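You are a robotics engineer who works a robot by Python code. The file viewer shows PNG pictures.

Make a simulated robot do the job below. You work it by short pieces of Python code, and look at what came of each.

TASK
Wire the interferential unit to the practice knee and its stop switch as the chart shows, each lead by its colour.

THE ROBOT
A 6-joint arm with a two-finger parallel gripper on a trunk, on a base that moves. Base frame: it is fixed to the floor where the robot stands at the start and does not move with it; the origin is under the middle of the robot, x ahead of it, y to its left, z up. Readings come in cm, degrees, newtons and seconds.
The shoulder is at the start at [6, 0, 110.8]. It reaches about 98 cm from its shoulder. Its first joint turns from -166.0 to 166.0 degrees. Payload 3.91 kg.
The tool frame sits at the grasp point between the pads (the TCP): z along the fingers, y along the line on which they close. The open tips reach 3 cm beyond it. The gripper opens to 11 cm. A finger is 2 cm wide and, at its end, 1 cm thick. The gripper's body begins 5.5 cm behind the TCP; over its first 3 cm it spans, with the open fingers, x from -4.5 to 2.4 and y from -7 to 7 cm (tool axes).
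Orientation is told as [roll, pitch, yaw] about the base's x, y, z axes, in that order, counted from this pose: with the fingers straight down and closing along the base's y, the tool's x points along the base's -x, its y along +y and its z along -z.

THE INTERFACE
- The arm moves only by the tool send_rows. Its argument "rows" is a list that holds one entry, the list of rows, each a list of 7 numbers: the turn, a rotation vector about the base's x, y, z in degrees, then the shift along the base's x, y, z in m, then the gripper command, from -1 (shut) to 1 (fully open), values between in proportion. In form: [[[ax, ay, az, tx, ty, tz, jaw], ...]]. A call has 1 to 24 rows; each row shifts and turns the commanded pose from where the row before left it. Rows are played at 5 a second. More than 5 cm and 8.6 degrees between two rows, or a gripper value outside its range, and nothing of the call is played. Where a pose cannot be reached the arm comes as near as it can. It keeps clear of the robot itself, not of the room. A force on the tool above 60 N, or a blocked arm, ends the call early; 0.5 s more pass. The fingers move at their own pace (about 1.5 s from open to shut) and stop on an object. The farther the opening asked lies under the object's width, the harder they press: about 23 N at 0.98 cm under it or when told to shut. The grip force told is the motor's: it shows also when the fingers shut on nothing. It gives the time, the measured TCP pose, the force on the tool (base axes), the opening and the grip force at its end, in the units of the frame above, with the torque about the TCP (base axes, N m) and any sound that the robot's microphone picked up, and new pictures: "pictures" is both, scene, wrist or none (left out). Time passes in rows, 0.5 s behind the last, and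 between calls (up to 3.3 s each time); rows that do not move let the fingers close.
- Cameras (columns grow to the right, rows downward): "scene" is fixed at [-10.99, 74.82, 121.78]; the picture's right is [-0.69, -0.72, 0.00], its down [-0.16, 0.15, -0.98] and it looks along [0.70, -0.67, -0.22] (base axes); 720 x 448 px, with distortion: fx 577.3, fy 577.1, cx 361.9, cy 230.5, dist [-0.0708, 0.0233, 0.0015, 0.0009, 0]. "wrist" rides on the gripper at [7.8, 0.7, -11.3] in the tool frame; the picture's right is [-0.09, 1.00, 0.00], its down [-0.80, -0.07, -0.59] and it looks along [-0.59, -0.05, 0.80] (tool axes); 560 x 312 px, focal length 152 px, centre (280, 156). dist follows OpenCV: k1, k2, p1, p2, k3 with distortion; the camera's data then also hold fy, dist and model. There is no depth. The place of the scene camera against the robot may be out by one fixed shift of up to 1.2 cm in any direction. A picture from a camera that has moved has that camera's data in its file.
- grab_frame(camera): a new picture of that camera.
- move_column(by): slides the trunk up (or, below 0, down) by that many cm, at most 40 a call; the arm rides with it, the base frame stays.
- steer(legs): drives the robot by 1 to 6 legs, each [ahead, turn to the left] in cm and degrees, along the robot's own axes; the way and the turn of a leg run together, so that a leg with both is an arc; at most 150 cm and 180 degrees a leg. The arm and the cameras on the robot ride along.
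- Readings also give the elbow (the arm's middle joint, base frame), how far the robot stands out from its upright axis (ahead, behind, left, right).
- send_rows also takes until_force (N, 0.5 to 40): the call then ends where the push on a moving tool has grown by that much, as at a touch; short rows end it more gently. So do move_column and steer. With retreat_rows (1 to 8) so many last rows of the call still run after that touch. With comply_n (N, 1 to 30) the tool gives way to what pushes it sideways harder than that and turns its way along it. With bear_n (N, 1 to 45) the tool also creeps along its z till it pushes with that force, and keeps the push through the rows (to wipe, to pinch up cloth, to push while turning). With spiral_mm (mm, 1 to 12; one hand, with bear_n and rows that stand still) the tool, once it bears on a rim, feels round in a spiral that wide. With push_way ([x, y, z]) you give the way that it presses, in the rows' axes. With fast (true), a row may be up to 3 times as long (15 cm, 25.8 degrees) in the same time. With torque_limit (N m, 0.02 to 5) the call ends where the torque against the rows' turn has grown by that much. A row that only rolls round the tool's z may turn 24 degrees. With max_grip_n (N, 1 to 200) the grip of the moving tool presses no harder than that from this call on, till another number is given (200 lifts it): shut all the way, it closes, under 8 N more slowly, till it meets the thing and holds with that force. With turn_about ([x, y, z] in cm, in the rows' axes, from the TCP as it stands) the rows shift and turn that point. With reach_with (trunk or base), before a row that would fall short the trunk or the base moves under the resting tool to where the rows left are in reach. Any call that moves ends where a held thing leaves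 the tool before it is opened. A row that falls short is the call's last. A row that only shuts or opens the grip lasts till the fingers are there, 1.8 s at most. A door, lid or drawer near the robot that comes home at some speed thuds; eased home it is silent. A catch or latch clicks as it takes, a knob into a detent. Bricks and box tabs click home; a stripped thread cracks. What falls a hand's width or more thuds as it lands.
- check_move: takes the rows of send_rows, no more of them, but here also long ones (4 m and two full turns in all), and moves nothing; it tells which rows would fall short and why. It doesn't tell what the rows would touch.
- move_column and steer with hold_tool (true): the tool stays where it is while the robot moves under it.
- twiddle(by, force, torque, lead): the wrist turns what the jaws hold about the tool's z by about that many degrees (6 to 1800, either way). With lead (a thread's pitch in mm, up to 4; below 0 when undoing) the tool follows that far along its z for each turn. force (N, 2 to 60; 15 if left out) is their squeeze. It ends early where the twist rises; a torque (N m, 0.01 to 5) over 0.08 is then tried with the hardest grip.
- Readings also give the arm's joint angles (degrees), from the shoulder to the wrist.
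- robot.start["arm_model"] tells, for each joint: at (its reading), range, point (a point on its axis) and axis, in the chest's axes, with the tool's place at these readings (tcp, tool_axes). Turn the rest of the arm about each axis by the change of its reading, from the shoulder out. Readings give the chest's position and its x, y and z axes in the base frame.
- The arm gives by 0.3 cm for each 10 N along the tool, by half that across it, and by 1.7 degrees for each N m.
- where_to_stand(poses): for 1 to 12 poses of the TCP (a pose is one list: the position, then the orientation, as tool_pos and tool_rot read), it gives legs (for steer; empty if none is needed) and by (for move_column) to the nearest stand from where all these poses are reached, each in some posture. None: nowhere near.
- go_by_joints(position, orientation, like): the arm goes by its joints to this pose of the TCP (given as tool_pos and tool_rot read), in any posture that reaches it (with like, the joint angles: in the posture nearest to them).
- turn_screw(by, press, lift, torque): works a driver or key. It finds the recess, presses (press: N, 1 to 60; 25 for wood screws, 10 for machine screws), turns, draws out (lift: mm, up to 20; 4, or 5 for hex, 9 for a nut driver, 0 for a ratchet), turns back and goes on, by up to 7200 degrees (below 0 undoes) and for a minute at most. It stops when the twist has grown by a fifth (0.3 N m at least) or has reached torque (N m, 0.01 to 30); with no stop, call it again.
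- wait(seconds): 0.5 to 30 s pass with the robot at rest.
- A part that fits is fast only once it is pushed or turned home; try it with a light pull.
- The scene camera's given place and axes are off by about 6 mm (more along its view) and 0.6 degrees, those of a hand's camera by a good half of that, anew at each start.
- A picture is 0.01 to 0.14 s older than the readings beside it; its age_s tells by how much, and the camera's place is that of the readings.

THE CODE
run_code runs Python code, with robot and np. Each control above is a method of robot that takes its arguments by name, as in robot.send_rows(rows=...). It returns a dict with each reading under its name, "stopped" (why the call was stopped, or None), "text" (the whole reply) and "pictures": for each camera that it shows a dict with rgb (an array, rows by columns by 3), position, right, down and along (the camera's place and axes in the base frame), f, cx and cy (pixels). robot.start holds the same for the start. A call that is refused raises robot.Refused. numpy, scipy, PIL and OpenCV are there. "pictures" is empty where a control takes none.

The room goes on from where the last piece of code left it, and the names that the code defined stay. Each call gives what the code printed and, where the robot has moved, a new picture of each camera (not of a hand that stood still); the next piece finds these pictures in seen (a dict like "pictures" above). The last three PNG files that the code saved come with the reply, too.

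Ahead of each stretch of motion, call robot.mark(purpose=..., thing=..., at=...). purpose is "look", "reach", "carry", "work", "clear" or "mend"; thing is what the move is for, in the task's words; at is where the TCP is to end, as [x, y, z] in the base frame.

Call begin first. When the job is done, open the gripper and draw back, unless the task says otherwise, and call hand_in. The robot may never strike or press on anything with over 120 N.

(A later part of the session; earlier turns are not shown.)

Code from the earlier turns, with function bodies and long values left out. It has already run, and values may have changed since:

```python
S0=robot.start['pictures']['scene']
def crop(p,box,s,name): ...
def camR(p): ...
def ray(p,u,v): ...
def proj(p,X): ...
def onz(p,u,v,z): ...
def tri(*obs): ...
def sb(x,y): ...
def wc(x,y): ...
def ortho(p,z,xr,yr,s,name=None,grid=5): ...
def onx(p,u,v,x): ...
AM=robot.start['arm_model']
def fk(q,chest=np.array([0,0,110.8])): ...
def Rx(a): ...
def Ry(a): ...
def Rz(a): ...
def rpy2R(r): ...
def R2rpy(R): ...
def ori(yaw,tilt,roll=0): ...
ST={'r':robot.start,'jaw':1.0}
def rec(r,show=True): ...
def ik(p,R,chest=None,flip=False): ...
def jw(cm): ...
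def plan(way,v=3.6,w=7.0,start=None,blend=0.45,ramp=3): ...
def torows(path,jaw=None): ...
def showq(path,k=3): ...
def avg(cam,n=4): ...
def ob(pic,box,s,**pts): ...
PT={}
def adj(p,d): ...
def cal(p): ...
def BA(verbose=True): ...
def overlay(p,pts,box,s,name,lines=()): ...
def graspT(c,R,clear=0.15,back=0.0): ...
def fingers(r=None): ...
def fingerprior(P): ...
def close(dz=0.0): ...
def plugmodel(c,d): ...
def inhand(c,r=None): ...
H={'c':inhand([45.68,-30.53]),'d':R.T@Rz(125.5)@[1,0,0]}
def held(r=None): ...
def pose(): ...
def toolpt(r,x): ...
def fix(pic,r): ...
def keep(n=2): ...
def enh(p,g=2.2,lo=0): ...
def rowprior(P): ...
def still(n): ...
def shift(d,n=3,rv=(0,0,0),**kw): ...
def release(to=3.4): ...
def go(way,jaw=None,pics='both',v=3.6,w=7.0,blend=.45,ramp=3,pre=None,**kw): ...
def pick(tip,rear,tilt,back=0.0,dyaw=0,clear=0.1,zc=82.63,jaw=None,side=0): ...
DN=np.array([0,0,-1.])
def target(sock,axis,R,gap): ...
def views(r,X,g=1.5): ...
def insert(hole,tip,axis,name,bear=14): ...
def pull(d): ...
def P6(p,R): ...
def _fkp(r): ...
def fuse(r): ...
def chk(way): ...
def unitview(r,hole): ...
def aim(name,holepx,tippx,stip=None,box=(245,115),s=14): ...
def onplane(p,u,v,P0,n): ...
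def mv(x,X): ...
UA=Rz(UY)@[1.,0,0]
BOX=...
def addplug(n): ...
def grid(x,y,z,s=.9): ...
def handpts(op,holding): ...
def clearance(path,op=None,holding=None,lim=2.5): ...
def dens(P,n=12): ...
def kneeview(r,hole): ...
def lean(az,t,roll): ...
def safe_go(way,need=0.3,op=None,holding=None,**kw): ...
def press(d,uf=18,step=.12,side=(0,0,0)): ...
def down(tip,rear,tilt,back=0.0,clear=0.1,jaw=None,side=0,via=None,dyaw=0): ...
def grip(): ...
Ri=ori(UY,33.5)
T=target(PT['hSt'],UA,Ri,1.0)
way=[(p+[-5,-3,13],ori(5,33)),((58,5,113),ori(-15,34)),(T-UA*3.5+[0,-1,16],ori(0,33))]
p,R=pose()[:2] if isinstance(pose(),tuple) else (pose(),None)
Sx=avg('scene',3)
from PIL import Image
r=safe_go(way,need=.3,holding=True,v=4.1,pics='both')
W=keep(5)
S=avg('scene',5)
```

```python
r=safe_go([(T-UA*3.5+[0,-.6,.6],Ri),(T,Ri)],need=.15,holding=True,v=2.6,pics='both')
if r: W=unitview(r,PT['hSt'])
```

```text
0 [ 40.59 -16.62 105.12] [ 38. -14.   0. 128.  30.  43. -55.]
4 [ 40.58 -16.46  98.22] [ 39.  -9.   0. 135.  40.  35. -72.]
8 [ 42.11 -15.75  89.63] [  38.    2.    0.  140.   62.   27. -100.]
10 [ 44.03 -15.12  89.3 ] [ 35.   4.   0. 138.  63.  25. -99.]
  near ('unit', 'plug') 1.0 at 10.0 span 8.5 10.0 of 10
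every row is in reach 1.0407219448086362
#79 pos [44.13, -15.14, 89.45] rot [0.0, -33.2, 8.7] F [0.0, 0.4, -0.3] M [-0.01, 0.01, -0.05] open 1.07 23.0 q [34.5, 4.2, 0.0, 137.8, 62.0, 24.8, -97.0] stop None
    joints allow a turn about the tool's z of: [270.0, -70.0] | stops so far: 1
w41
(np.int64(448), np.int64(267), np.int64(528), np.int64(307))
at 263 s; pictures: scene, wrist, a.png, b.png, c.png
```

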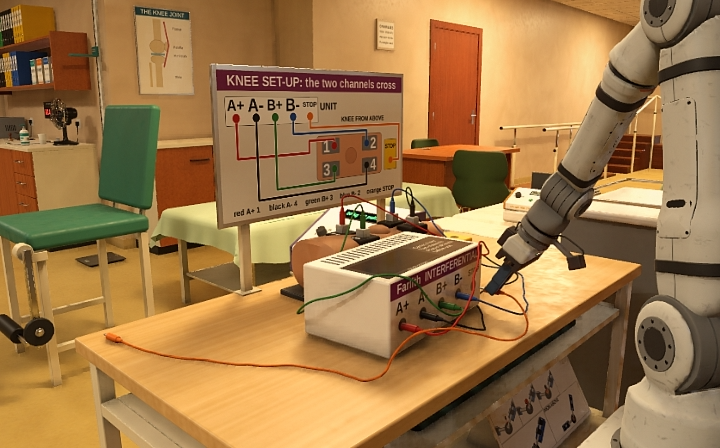

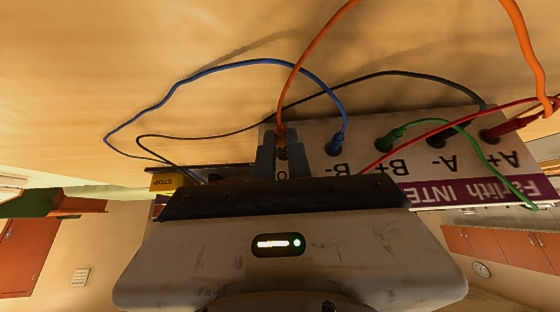

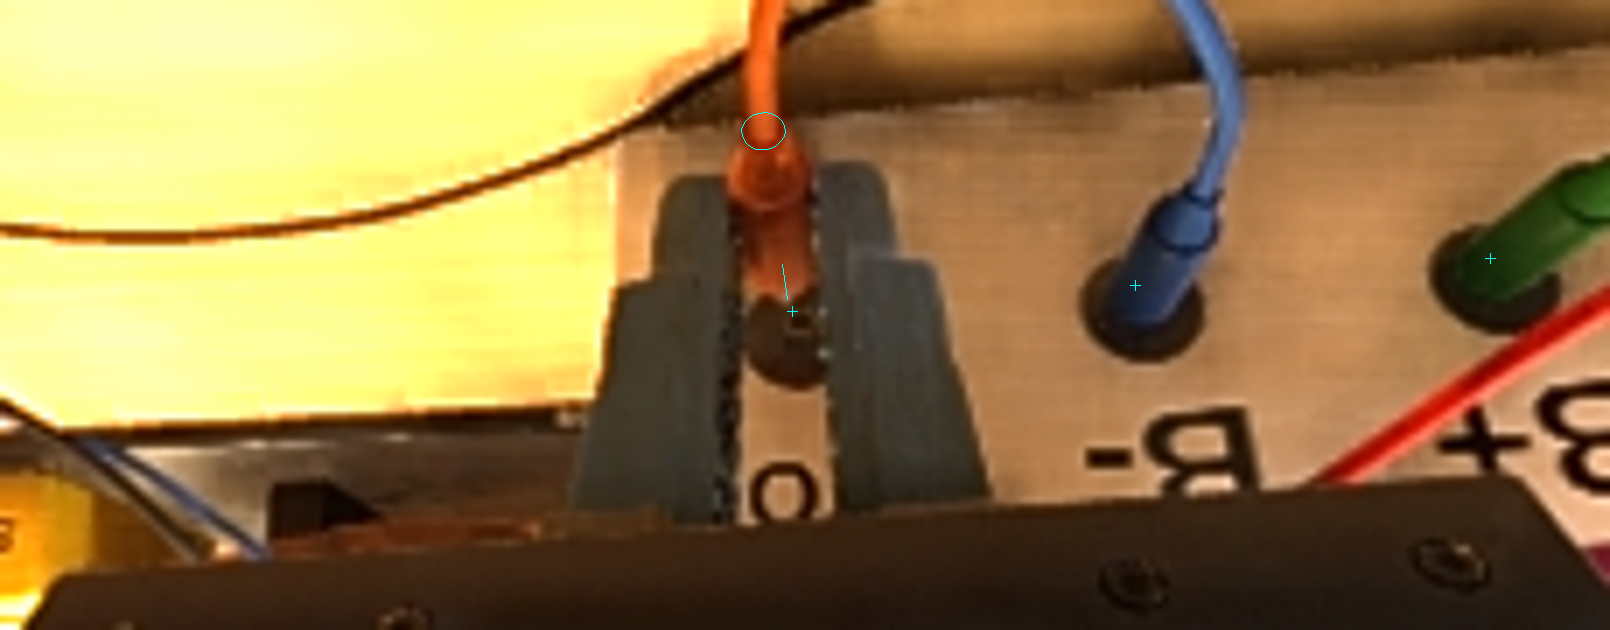

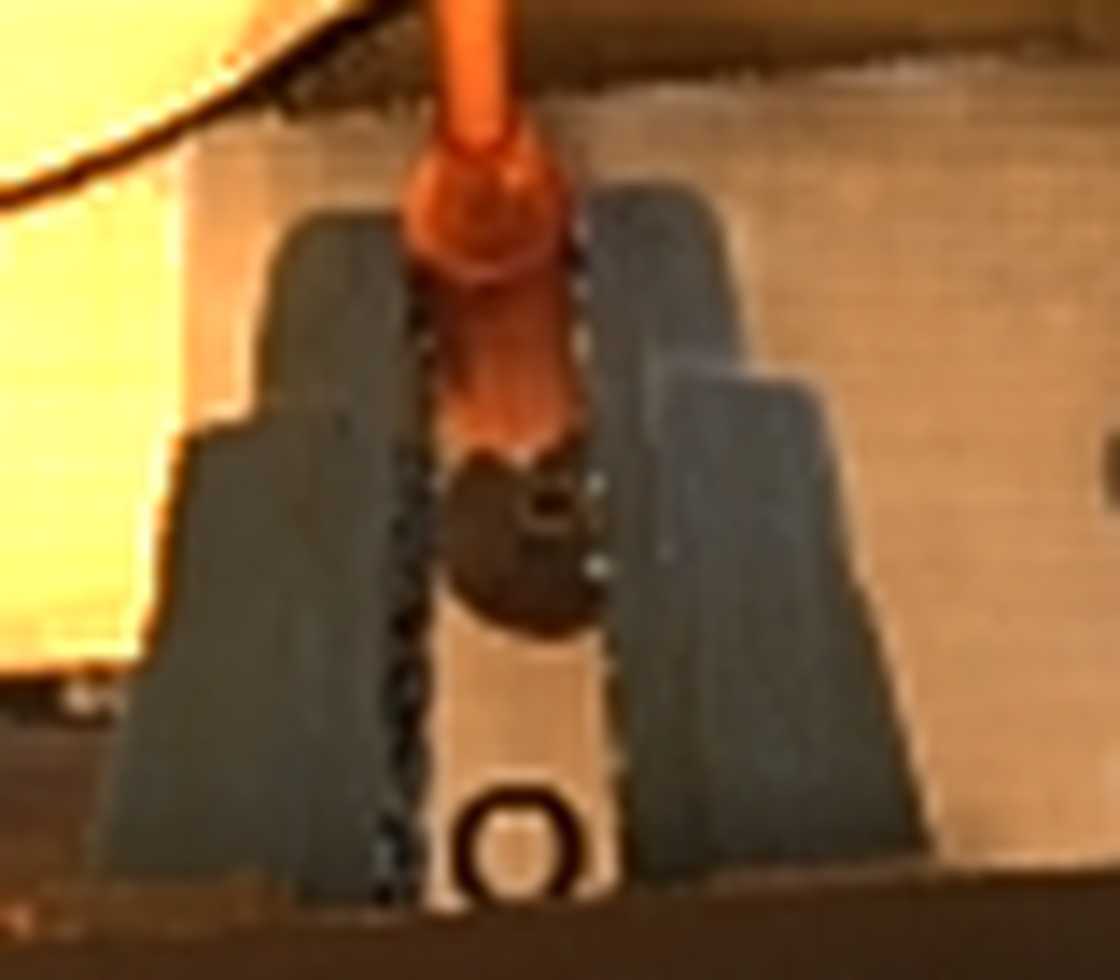

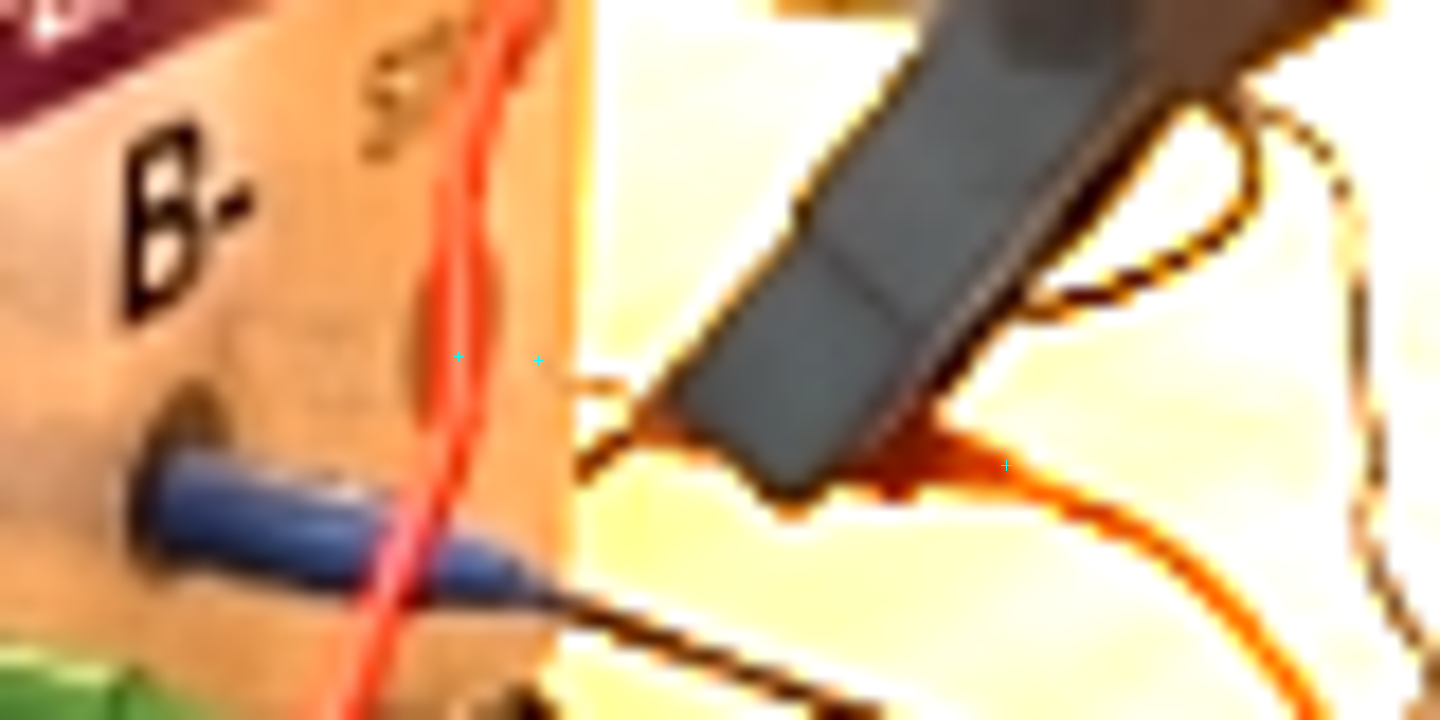

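```python
h,t=aim('hSt',(547,505),(520,445))
r=insert(h,t,UA,'orange plug into the unit STOP socket',bear=13)
print(r.get('heard'))
```

```text
model [ 49.33 -14.2   87.14] [ 48.35 -14.53  86.96] [0.97 0.33 0.18]
#80 pos [44.83, -14.79, 89.55] rot [0.0, -33.2, 8.7] F [-0.4, 0.0, 0.0] M [-0.02, -0.01, 0.01] open 1.07 23.3 q [33.3, 4.7, 0.0, 136.9, 61.2, 24.4, -95.2] stop None
    joints allow a turn about the tool's z of: [260.0, -70.0] | stops so far: 1
#81 pos [46.7, -14.61, 89.72] rot [-0.4, -29.9, 9.0] F [-5.7, -0.6, -0.7] M [-0.02, 0.1, 0.0] open 1.07 23.7 q [30.2, 6.4, 0.0, 133.2, 49.6, 23.7, -81.6] stop stopped in row 10: it sank and bears again, or is held from two sides; the commanded pose is now the measured one
    mean force: [-5.01, -0.84, -1.29] | joints allow a turn about the tool's z of: [250.0, -90.0] | the tool went since the first touch: [0.73, 0.13, 0.16] | heard: snap | stops so far: 1 | stopped in row 10: it sank and bears again, or is held from two sides; the commanded pose is now the measured one
tip-hole [ 1.39  0.13 -0.17] depth 1.3930117237377413
snap
at 269 s; pictures: scene, wrist, a.png, b.png
```

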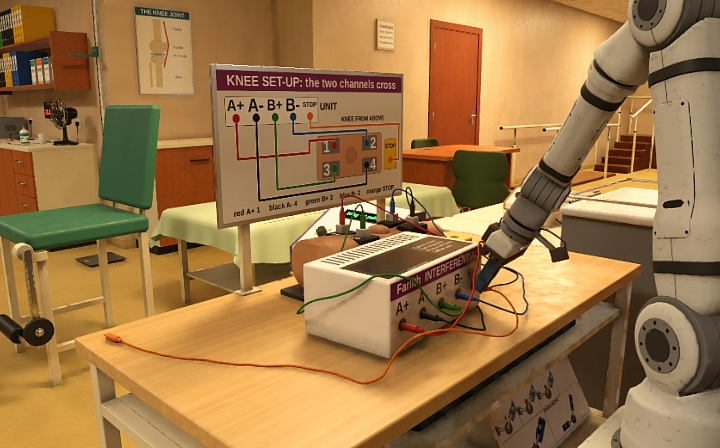

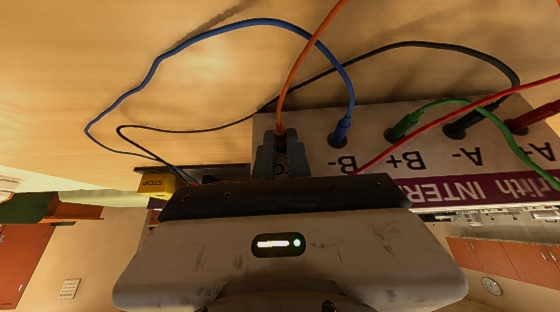

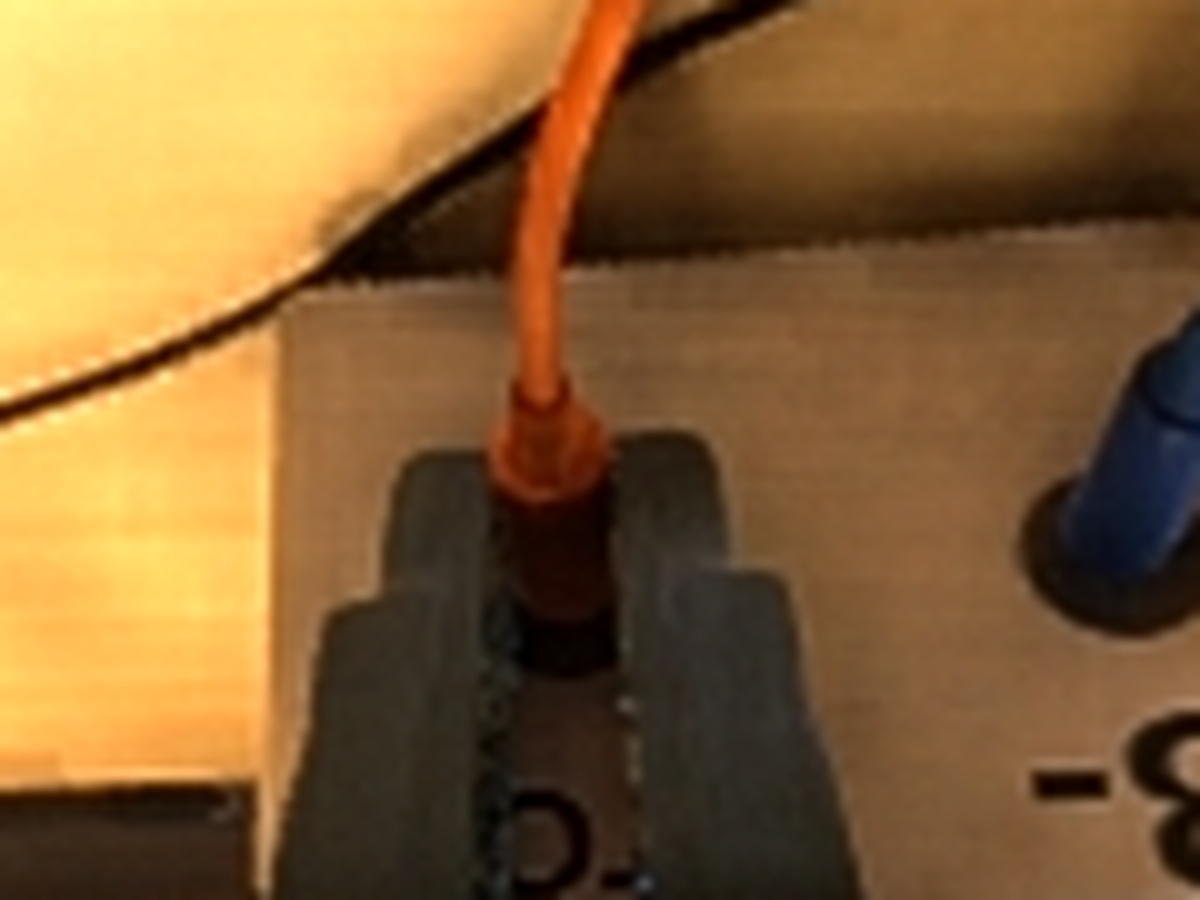

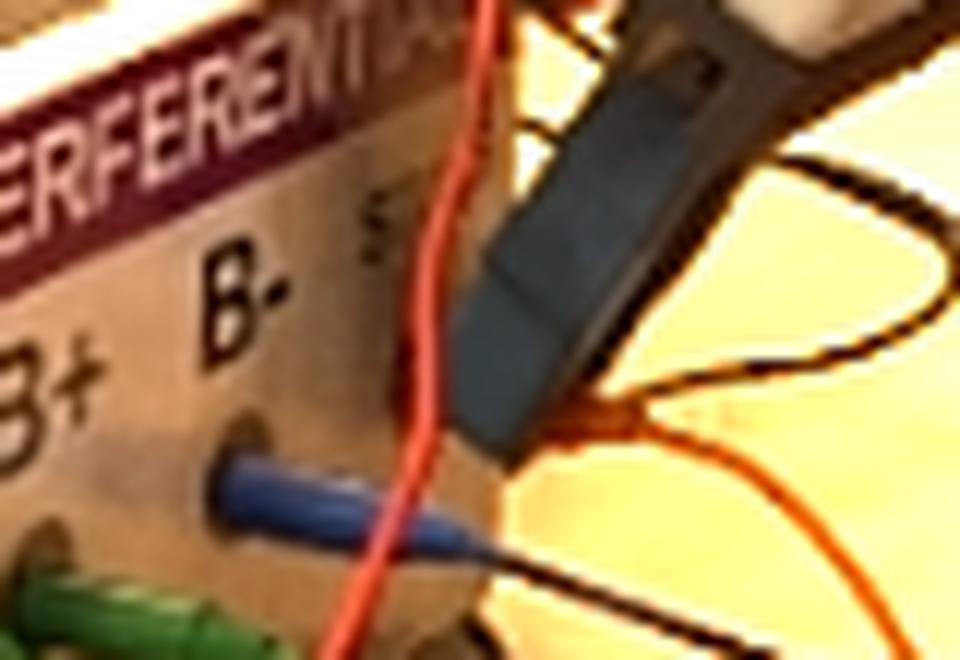

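```python
r=pull(.26)
S=avg('scene',7)
crop(S,(90,320,170,365),16,'a.png')
```

```text
#82 pos [46.69, -14.62, 89.71] rot [-0.3, -30.2, 9.1] F [1.1, 1.7, -0.4] M [0.06, -0.05, 0.06] open 1.07 23.0 q [30.5, 6.4, 0.0, 133.4, 50.7, 23.8, -82.9] stop None
    mean force: [1.14, 2.25, -0.6] | joints allow a turn about the tool's z of: [250.0, -90.0] | stops so far: 1
pull N 1.4753517245564323 depth 1.3700991762014667
at 271 s; pictures: scene, wrist, a.png
```

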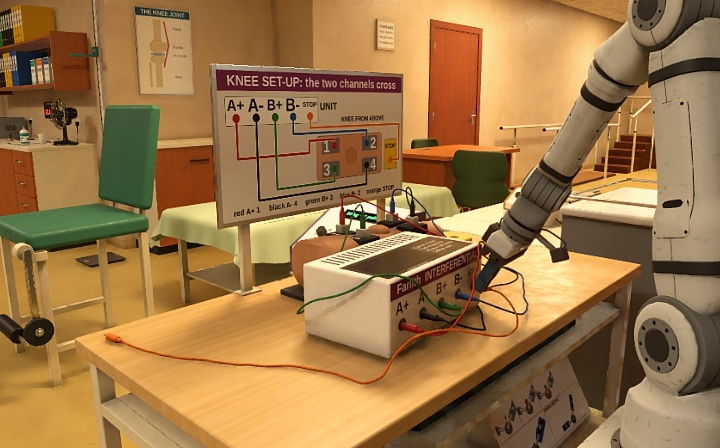

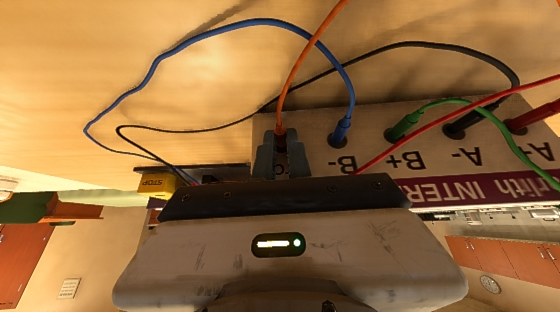

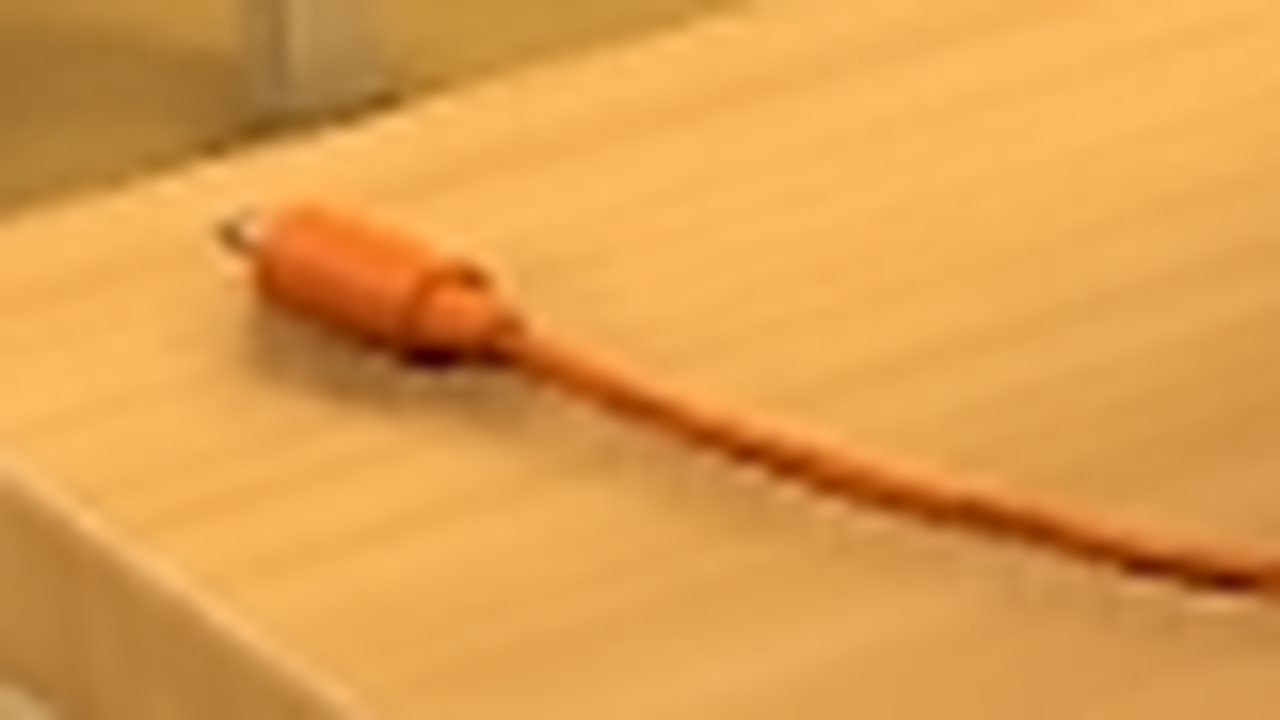

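```python
Sc=cal(S0)
tp=onz(Sc,90+228/16,320+230/16,82.63);rp=onz(Sc,90+505/16,320+338/16,82.63)
print(tp,rp,np.linalg.norm(tp-rp))
d=(tp-rp)[:2];az=np.degrees(np.arctan2(d[1],d[0]));d/=np.linalg.norm(d);c=((tp+rp)/2)[:2]-.6*d
Rg=ori(az+180,-45);G=graspT(c,Rg);print(az,G)
p,R=pose()
way=[(p+[-4.5,-.7,12],ori(9,31)),((50,0,113),lean(8,28,45)),((68,26,107),lean(8,33,130)),(G+[-2,-.5,10],Rg),(G+[-.5,0,5.5],Rg)]
for v,w in((4.2,8.2),):
    path=plan(way,v=v,w=w);showq(path,3);print(clearance(path,2.4,False))
print(AM['range'], ST['r']['opening'])
```

```text
[85.49 42.31 82.63] [80.54 41.25 82.63] 5.061868878293644
12.114360285962631 [81.04 41.36 84.98]
0 [ 46.62 -14.64  89.63] [ 31.   6.   0. 133.  51.  24. -83.]
3 [ 44.19 -15.01  96.12] [ 33.  -3.   0. 132.  38.  33. -71.]
6 [ 44.32 -11.05 104.81] [ 27. -11.   0. 125.  25.  44. -62.]
9 [ 48.64  -2.83 110.37] [ 10. -10.   0. 115.  11.  49. -60.]
12 [ 53.38   4.86 111.81] [ -3.  -5.   0. 107.   2.  49. -66.]
15 [ 58.42  12.17 110.19] [-12.   4.   0. 101.  -5.  46. -77.]
18 [ 63.47  19.46 108.49] [-19.  13.   0.  92. -10.  44. -91.]
21 [ 68.46  26.52 105.71] [ -24.   24.    0.   82.  -15.   42. -107.]
24 [ 73.35  33.19 101.18] [ -28.   35.    0.   73.  -22.   37. -121.]
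27 [78.19 39.7  95.91] [ -31.   47.    0.   61.  -27.   33. -139.]
30 [80.54 41.36 90.48] [ -31.   54.    0.   55.  -28.   30. -141.]
  near ('unit', 'finger') 0.3 at 0.0 span 0.0 2.75 of 30
  near ('unit', 'body') 2.4 at 0.0 span 0.0 0.0 of 30
0.5835003382980517
[[-164.0, 164.0], [-84.0, 118.0], [0.0, 0.0], [2.0, 147.0], [-164.0, 164.0], [-115.0, 115.0], [-172.0, 172.0]] 1.07
at 271 s; pictures: none, as the robot has not moved
```

```python
p,R=pose()
w1=[(p+[-5.2,-.8,12.5],lean(9,31,4))]
robot.mark(purpose='clear',thing='orange plug in the unit STOP socket',at=list(map(float,w1[0][0])))
r=safe_go(w1,need=.15,op=2.2,holding=False,pre=2.2,jaw=jw(2.2),v=3.2,ramp=2.5,pics='none')
addplug('hSt')
if r and not r['stopped'] and np.linalg.norm(r['contact_force'])<2:
    way=[((50,0,113),lean(8,28,48)),((68,26,107),lean(9,34,135)),(G+[-2,-.5,10],lean(az,44,177)),(G+[-.5,0,5.5],Rg)]
    print(len(plan(way,v=4.8,w=8.4,ramp=2.5))-1)
    robot.mark(purpose='reach',thing='free plug of the orange lead',at=list(map(float,G)))
    r=safe_go(way,need=.5,op=3.2,holding=False,jaw=jw(3.2),v=4.8,w=8.4,ramp=2.5,pics='both')
    if r:
        W=keep(5)
        ortho(cal(W),82.63,(76,90),(35,47),70,'b.png',1)
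        overlay(enh(W,1.2),[tp,rp],(230,40,340,160),8,'a.png')
```

```text
0 [ 46.62 -14.64  89.63] [ 31.   6.   0. 133.  51.  24. -83.]
4 [ 43.43 -15.13  97.3 ] [ 34.  -5.   0. 131.  37.  35. -72.]
7 [ 41.42 -15.44 102.13] [ 37. -10.   0. 129.  32.  44. -69.]
  near ('unit', 'finger') 0.3 at 0.0 span 0.0 3.0 of 7
  near ('unit', 'body') 2.4 at 0.0 span 0.0 0.0 of 7
every row is in reach 0.5346965544440803
#83 pos [41.18, -15.31, 101.88] rot [-2.5, -30.7, 13.6] F [0.3, -0.5, 0.1] M [-0.01, -0.01, 0.01] open 2.18 0.1 q [36.8, -10.5, 0.0, 128.9, 31.7, 43.3, -68.8] stop None
    joints allow a turn about the tool's z of: [240.0, -100.0] | stops so far: 1
25
0 [ 41.21 -15.31 101.91] [ 37. -11.   0. 129.  32.  43. -69.]
4 [ 45.75  -7.41 107.63] [ 20. -12.   0. 121.  18.  47. -64.]
8 [ 52.48   3.54 111.95] [ -1.  -6.   0. 108.   3.  49. -68.]
12 [ 59.24  13.35 109.92] [-14.   5.   0. 100.  -6.  44. -83.]
16 [ 66.06  23.16 107.39] [ -22.   18.    0.   87.  -12.   43. -105.]
20 [ 73.65  33.6  100.85] [ -28.   35.    0.   72.  -21.   37. -125.]
24 [80.2  41.24 91.52] [ -31.   53.    0.   56.  -28.   31. -141.]
25 [80.54 41.36 90.48] [ -31.   54.    0.   55.  -28.   30. -141.]
every row is in reach 9
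#84 pos [61.11, 15.72, 109.41] rot [-30.9, 6.6, 107.3] F [-0.4, -0.1, 0.3] M [0.05, 0.02, 0.04] open 2.79 0.1 q [-16.0, 8.7, 0.0, 96.2, -7.8, 44.2, -88.1] stop None
    joints allow a turn about the tool's z of: [260.0, -80.0] | stops so far: 1
#85 pos [80.52, 41.44, 90.64] rot [0.4, 44.9, -167.8] F [0.0, 0.4, 0.6] M [-0.02, -0.02, -0.02] open 3.1 0.1 q [-30.9, 54.8, 0.0, 54.5, -28.3, 30.8, -141.0] stop None
    joints allow a turn about the tool's z of: [310.0, -30.0] | stops so far: 1
w42
at 279 s; pictures: scene, wrist, b.png, a.png
```

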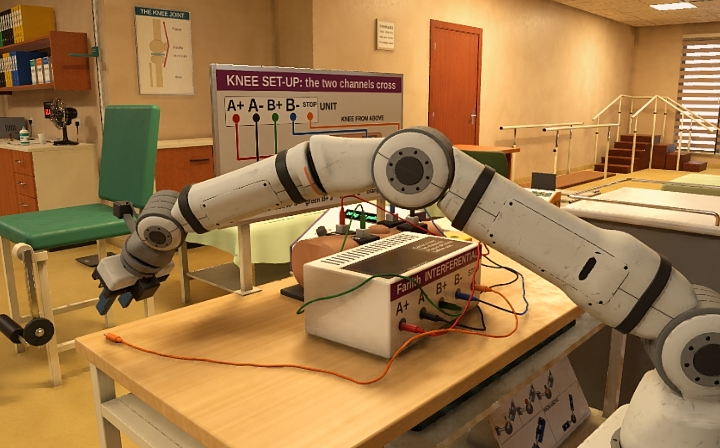

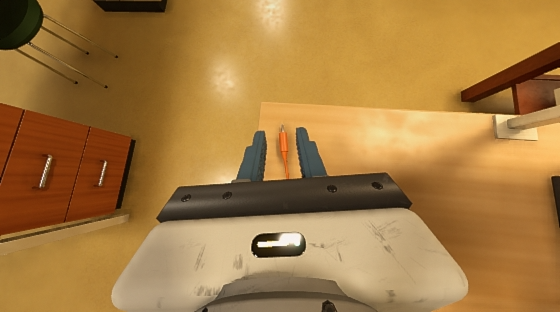

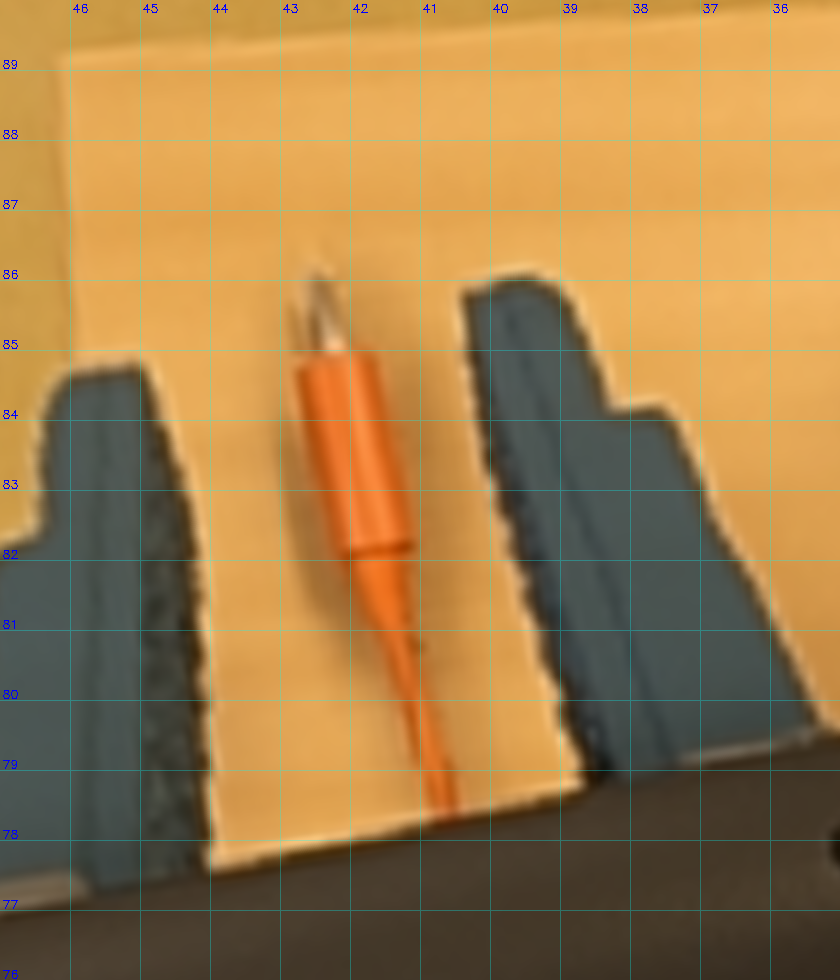

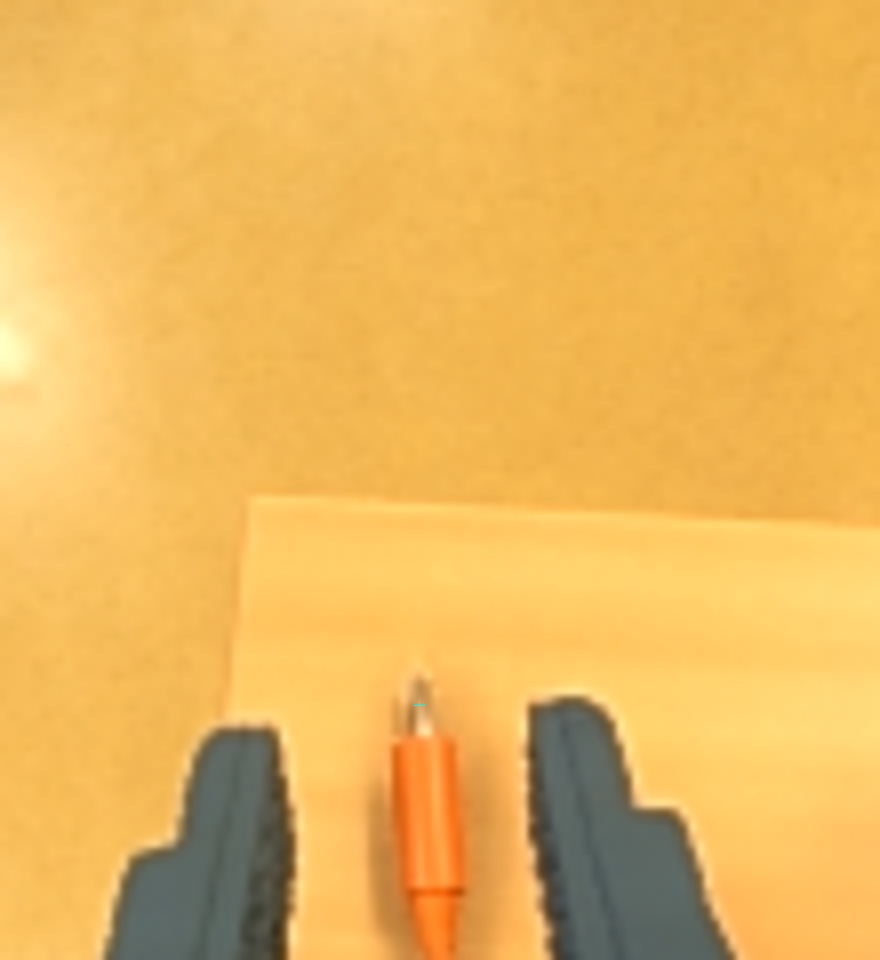

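```python
r=pick((86.1,42.48),(80.9,41.32),-45,back=.5,jaw=jw(2.6))
```

```text
len 5.3278138105605635 az 12.57546549974442 c [83.4  41.88]
#86 pos [81.54, 41.28, 84.98] rot [-0.5, 44.9, -167.5] F [-0.7, 0.1, -0.3] M [-0.01, 0.0, -0.03] open 2.69 0.0 q [-30.1, 59.2, 0.0, 54.7, -29.7, 25.6, -139.5] stop None
    joints allow a turn about the tool's z of: [310.0, -30.0] | stops so far: 1
#87 pos [81.68, 41.22, 84.97] rot [-0.1, 45.1, -167.2] F [0.6, -0.2, 0.7] M [0.02, -0.03, 0.01] open 1.04 22.6 q [-30.2, 59.2, 0.0, 54.7, -30.8, 25.6, -138.8] stop None
    mean force: [0.14, -0.28, 0.47] | joints allow a turn about the tool's z of: [310.0, -30.0] | stops so far: 1
{'c': array([-0.36,  0.  ,  3.01]), 'd': array([0.71, 0.  , 0.71]), 'tip': array([1.61, 0.  , 5.  ]), 'hole': array([ 49.33, -14.2 ,  87.14]), 'ax': array([0.99, 0.16, 0.  ])}
w43
at 282 s; pictures: scene, wrist, a.png, b.png
```

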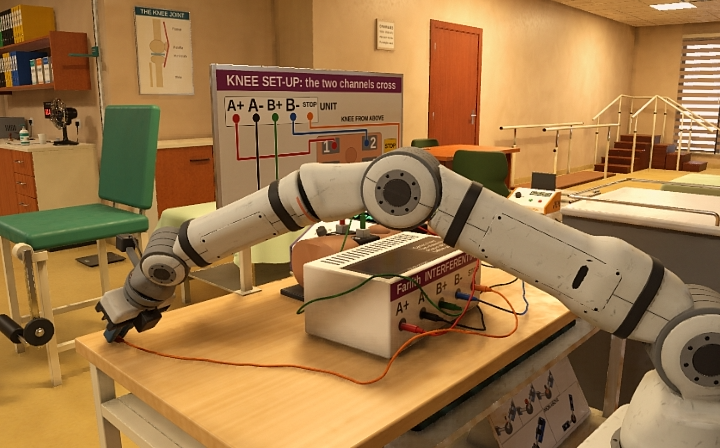

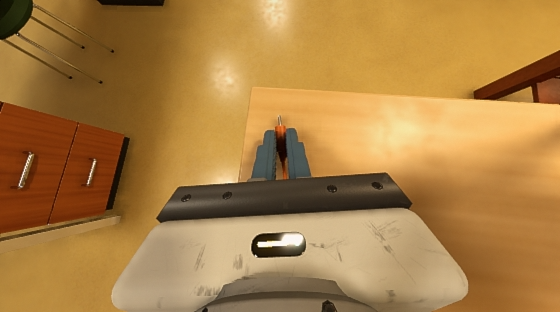

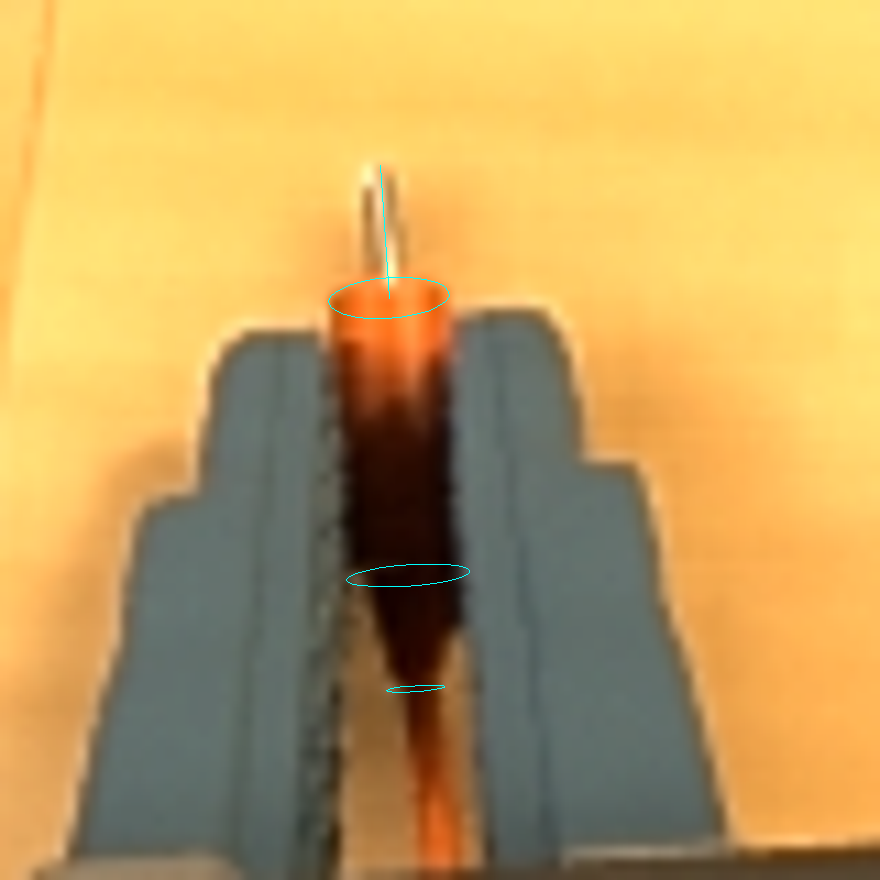

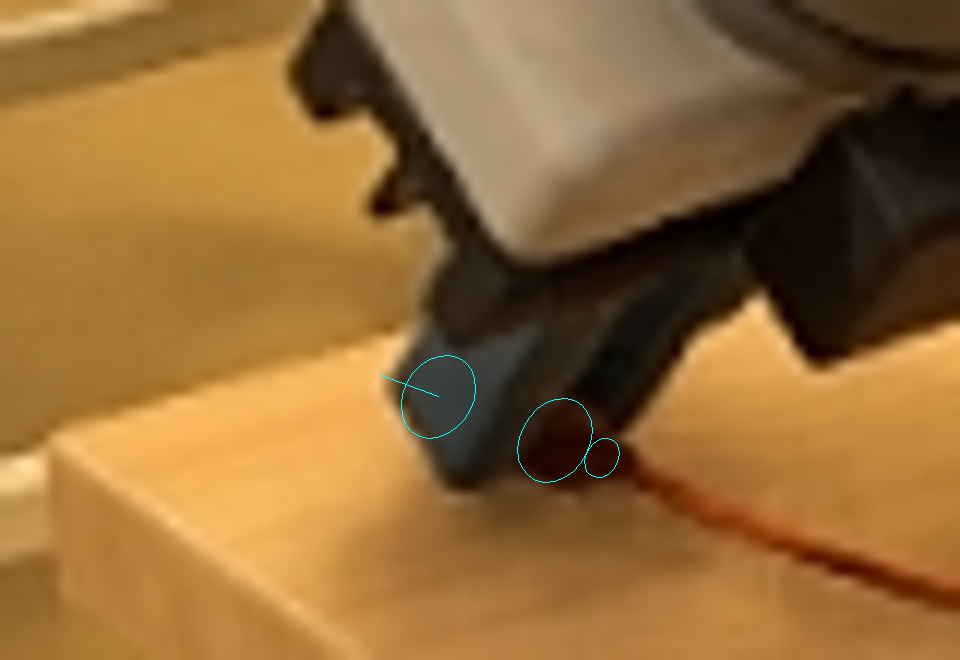

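```python
S=avg('scene',7);crop(S,(350,250,550,400),7,'a.png')
p,R=pose()
Ri=ori(40,43.8);T=target(PT['sw'],DN,Ri,1.8);print(T)
wayA=[(p+[-4,-1,11],lean(12,45,178)),((60,30,121),lean(8,50,150)),((47,0,138),lean(0,55,100)),((50,-34,130),lean(5,50,50)),(T+[-7,-5,18],lean(32,45,8)),(T+[-1,-1,7],Ri)]
path=plan(wayA,v=4.6,w=8);showq(path,3);print(clearance(path,None,True))
for a,b in path[::4]: print(np.linalg.norm(a-[45,-15,87]).round(),end=' ')
print({k:v for k,v in BOX.items()})
```

```text
[ 72.86 -43.42  94.63]
0 [81.61 41.27 85.01] [ -30.   59.    0.   55.  -31.   26. -139.]
3 [78.96 40.59 92.25] [ -31.   50.    0.   61.  -29.   29. -138.]
6 [ 72.34  37.19 103.49] [ -32.   33.    0.   75.  -31.   31. -127.]
9 [ 64.98  32.58 113.91] [ -33.   17.    0.   84.  -31.   37. -115.]
12 [ 58.65  25.33 122.66] [ -30.    3.    0.   90.  -28.   42. -106.]
15 [ 53.51  15.03 129.48] [ -21.   -9.    0.   93.  -19.   46. -100.]
18 [ 49.53   3.61 134.47] [  -3.  -17.    0.   92.   -2.   51. -104.]
21 [ 48.09  -8.71 135.46] [  22.  -15.    0.   88.   21.   58. -113.]
24 [ 48.93 -21.84 132.86] [  42.   -5.    0.   82.   37.   66. -116.]
27 [ 51.9  -33.44 128.26] [  51.   12.    0.   69.   42.   73. -109.]
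30 [ 58.5  -41.73 120.69] [ 52.  34.   0.  46.  42.  83. -97.]
33 [ 66.13 -47.26 111.69] [nan nan nan nan nan nan nan]
36 [ 71.38 -44.74 102.52] [nan nan nan nan nan nan nan]
37 [ 71.86 -44.42 101.63] [nan nan nan nan nan nan nan]
  near ('table', 'finger') 0.2 at 0.0 span 0.0 1.5 of 37
  near ('table', 'plug') 0.0 at 0.0 span 0.0 1.5 of 37
0.7802025256090128
67.0 64.0 59.0 56.0 52.0 50.0 47.0 45.0 46.0 43.0 {'unit': (array([55.98, -0.75, 88.4 ]), (8.7, 16.2, 6.4), np.float64(8.927416251993282)), 'knee': ((76.5, -16, 88), (6.5, 21, 6.3), 3.6), 'switch': ((77.3, -41.8, 85), (5.6, 3.1, 3.2), 3.6), 'button': ((80.3, -41.5, 88.6), (1.4, 1.4, 0.8), 0), 'board': ((76.5, -19, 82.3), (8, 27.5, 0.7), 3.6), 'chart': ((90.4, -9, 106), (1.6, 30, 24), 3.4), 'table': ((64, -12, 80), (29, 59, 2), 3.3), 'k1': (array([78.93, -7.45, 94.75]), (1, 1, 1), 3.6), 'k2': (array([ 80.03, -24.36,  94.79]), (1, 1, 1), 3.6), 'k3': (array([72.94, -7.84, 94.77]), (1, 1, 1), 3.6), 'k4': (array([ 74.03, -24.73,  94.79]), (1, 1, 1), 3.6), 'plug k4': (array([ 74.03, -24.73,  97.99]), (0.6, 0.6, 2.2), 0), 'plug hAm': (array([44.21,  3.71, 86.95]), (2.2, 0.6, 0.6), np.float64(8.927416251993282)), 'plug hBm': (array([46.13, -8.52, 86.95]), (2.2, 0.6, 0.6), np.float64(8.927416251993282)), 'plug k2': (array([ 80.03, -24.36,  97.99]), (0.6, 0.6, 2.2), 0), 'plug k1': (array([78.93, -7.45, 97.95]), (0.6, 0.6, 2.2), 0), 'plug hAp': (array([43.24,  9.82, 86.95]), (2.2, 0.6, 0.6), np.float64(8.927416251993282)), 'plug k3': (array([72.94, -7.84, 97.97]), (0.6, 0.6, 2.2), 0), 'plug hBp': (array([45.17, -2.4 , 86.95]), (2.2, 0.6, 0.6), np.float64(8.927416251993282)), 'plug hSt': (array([ 47.09, -14.64,  86.95]), (2.2, 0.6, 0.6), np.float64(8.927416251993282))}
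at 282 s; pictures: a.png
```

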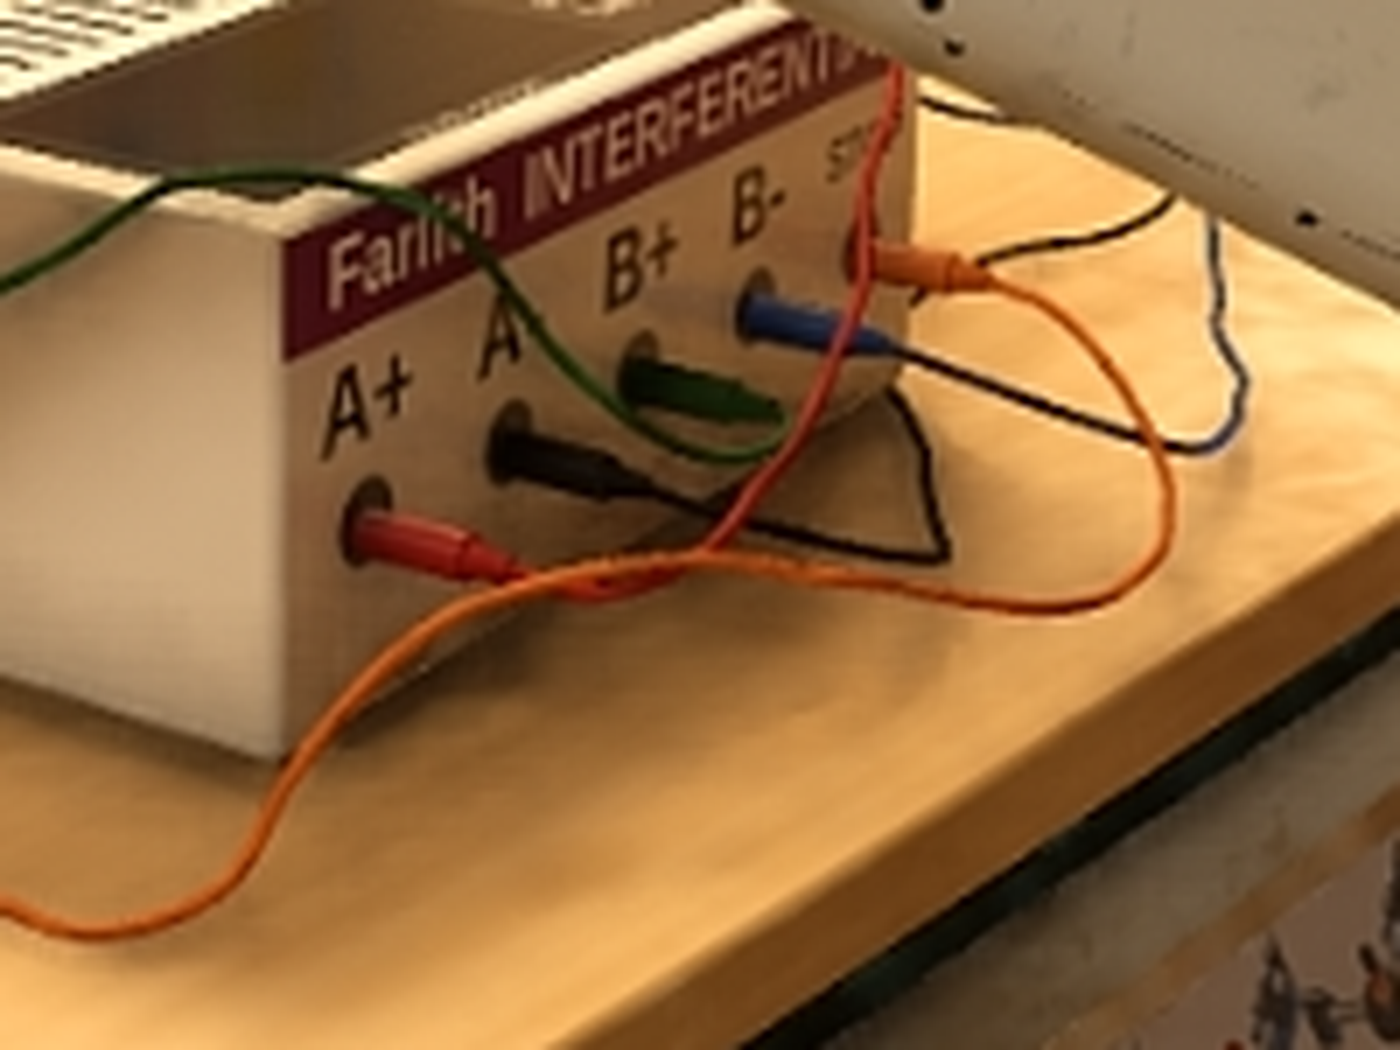

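```python
for yw in (-30,-15,0,10,20,30,40):
    Ri=ori(yw,43.8);T=target(PT['sw'],DN,Ri,1.8);T2=target(PT['sw'],DN,Ri,-1.4)
    print(yw,T,ik(T,Ri).round(),ik(T2,Ri).round(),ik(T+[-3,-2,10],Ri).round())
print(ST['r']['chest position'])
```

```text
-30 [ 72.63 -40.8   94.63] [34. 41.  0. 73.  5. 22. -7.] [34. 43.  0. 75.  6. 18. -8.] [ 37.  35.   0.  68.   7.  33. -10.]
-15 [ 72.4  -41.35  94.63] [ 37.  43.   0.  71.  32.  29. -44.] [ 37.  44.   0.  73.  36.  26. -49.] [ 40.  37.   0.  65.  26.  40. -39.]
0 [ 72.33 -41.95  94.63] [ 40.  46.   0.  64.  42.  41. -65.] [ 40.  48.   0.  66.  45.  39. -69.] [ 43.  42.   0.  57.  36.  52. -58.]
10 [ 72.36 -42.34  94.63] [ 42.  50.   0.  57.  44.  51. -73.] [ 42.  51.   0.  59.  46.  49. -76.] [ 45.  46.   0.  48.  39.  63. -66.]
20 [ 72.46 -42.73  94.63] [ 43.  55.   0.  47.  44.  62. -78.] [ 43.  56.   0.  50.  45.  60. -81.] [ 46.  53.   0.  35.  41.  74. -71.]
30 [ 72.63 -43.09  94.63] [ 44.  64.   0.  30.  43.  76. -81.] [ 44.  64.   0.  35.  44.  72. -84.] [nan nan nan nan nan nan nan]
40 [ 72.86 -43.42  94.63] [nan nan nan nan nan nan nan] [nan nan nan nan nan nan nan] [nan nan nan nan nan nan nan]
[0.09, 1.03, 93.79]
at 282 s; pictures: none, as the robot has not moved
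```

```python
p,R=pose()
Ri=ori(10,43.8);T=target(PT['sw'],DN,Ri,1.8);print(T)
wayA=[(p+[-4,-1,11],lean(12,45,178)),((60,31,123),lean(10,50,152)),((46,2,142),lean(0,55,100)),((48,-26,138),lean(-8,52,55))]
wayB=[((55,-47,122),lean(-2,47,18)),(T+[-4,-2,11],lean(8,44,2)),(T,Ri)]
pa=plan(wayA,v=4.6,w=8);print(len(pa)-1)
pb=plan(wayB,v=3.6,w=7,start=pa[-1]);showq(pb,3);print(clearance(pb,None,True))
if len(pa)>25:
    wayA[-1]=((47,-16,140),lean(-5,53,70));print(len(plan(wayA,v=4.6,w=8))-1)
robot.mark(purpose='carry',thing='orange lead plug to the stop switch socket',at=list(map(float,T)))
r=safe_go(wayA,need=.3,holding=True,v=4.6,w=8,pics='both')
S=avg('scene',5);crop(S,(280,30,680,420),3,'a.png')
```

```text
[ 72.36 -42.34  94.63]
27
0 [ 48. -26. 138.] [ 45.  -2.   0.  71.  30.  68. -91.]
3 [ 49.51 -30.54 134.54] [ 48.   3.   0.  70.  33.  67. -89.]
6 [ 52.19 -38.56 128.43] [ 52.  14.   0.  66.  36.  67. -84.]
9 [ 55.65 -44.68 121.93] [ 53.  25.   0.  58.  38.  67. -77.]
12 [ 61.2  -45.77 114.41] [ 50.  34.   0.  56.  38.  64. -72.]
15 [ 67.48 -44.43 106.25] [ 46.  42.   0.  53.  39.  60. -68.]
18 [ 71.42 -42.81  97.21] [ 43.  48.   0.  56.  43.  53. -72.]
20 [ 72.36 -42.34  94.63] [ 42.  50.   0.  57.  44.  51. -73.]
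  near ('switch', 'plug') 1.7 at 20.0 span 19.0 20.0 of 20
1.709252499990245
25
0 [81.61 41.27 85.01] [ -30.   59.    0.   55.  -31.   26. -139.]
4 [77.14 39.92 96.29] [ -31.   45.    0.   64.  -29.   30. -137.]
8 [ 67.79  35.1  111.06] [ -33.   23.    0.   79.  -29.   35. -124.]
12 [ 59.09  27.27 124.02] [ -32.    5.    0.   85.  -26.   44. -111.]
16 [ 51.94  14.31 133.93] [ -21.  -10.    0.   87.  -17.   52. -101.]
20 [ 46.61  -0.36 141.05] [  4. -17.   0.  80.   2.  61. -99.]
24 [ 46.94 -15.   140.11] [ 32. -11.   0.  76.  23.  66. -98.]
25 [ 47. -16. 140.] [ 33. -10.   0.  76.  24.  66. -97.]
  near ('table', 'finger') 0.2 at 0.0 span 0.0 1.5 of 25
  near ('table', 'plug') 0.0 at 0.0 span 0.0 1.5 of 25
every row is in reach 0.7785917161682216
#88 pos [56.89, 24.48, 126.66] rot [-39.4, 37.1, 134.4] F [0.0, -0.5, 0.2] M [0.01, 0.01, -0.02] open 1.04 22.7 q [-30.3, 0.3, 0.0, 86.9, -25.3, 46.1, -107.2] stop None
    joints allow a turn about the tool's z of: [280.0, -60.0] | stops so far: 1
#89 pos [46.8, -15.65, 140.12] rot [-51.3, -16.0, 72.5] F [0.0, 0.2, -0.3] M [-0.02, 0.0, 0.01] open 1.04 23.0 q [33.0, -10.1, 0.0, 75.9, 23.4, 66.3, -96.9] stop None
    joints allow a turn about the tool's z of: [270.0, -70.0] | stops so far: 1
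at 289 s; pictures: scene, wrist, a.png
```

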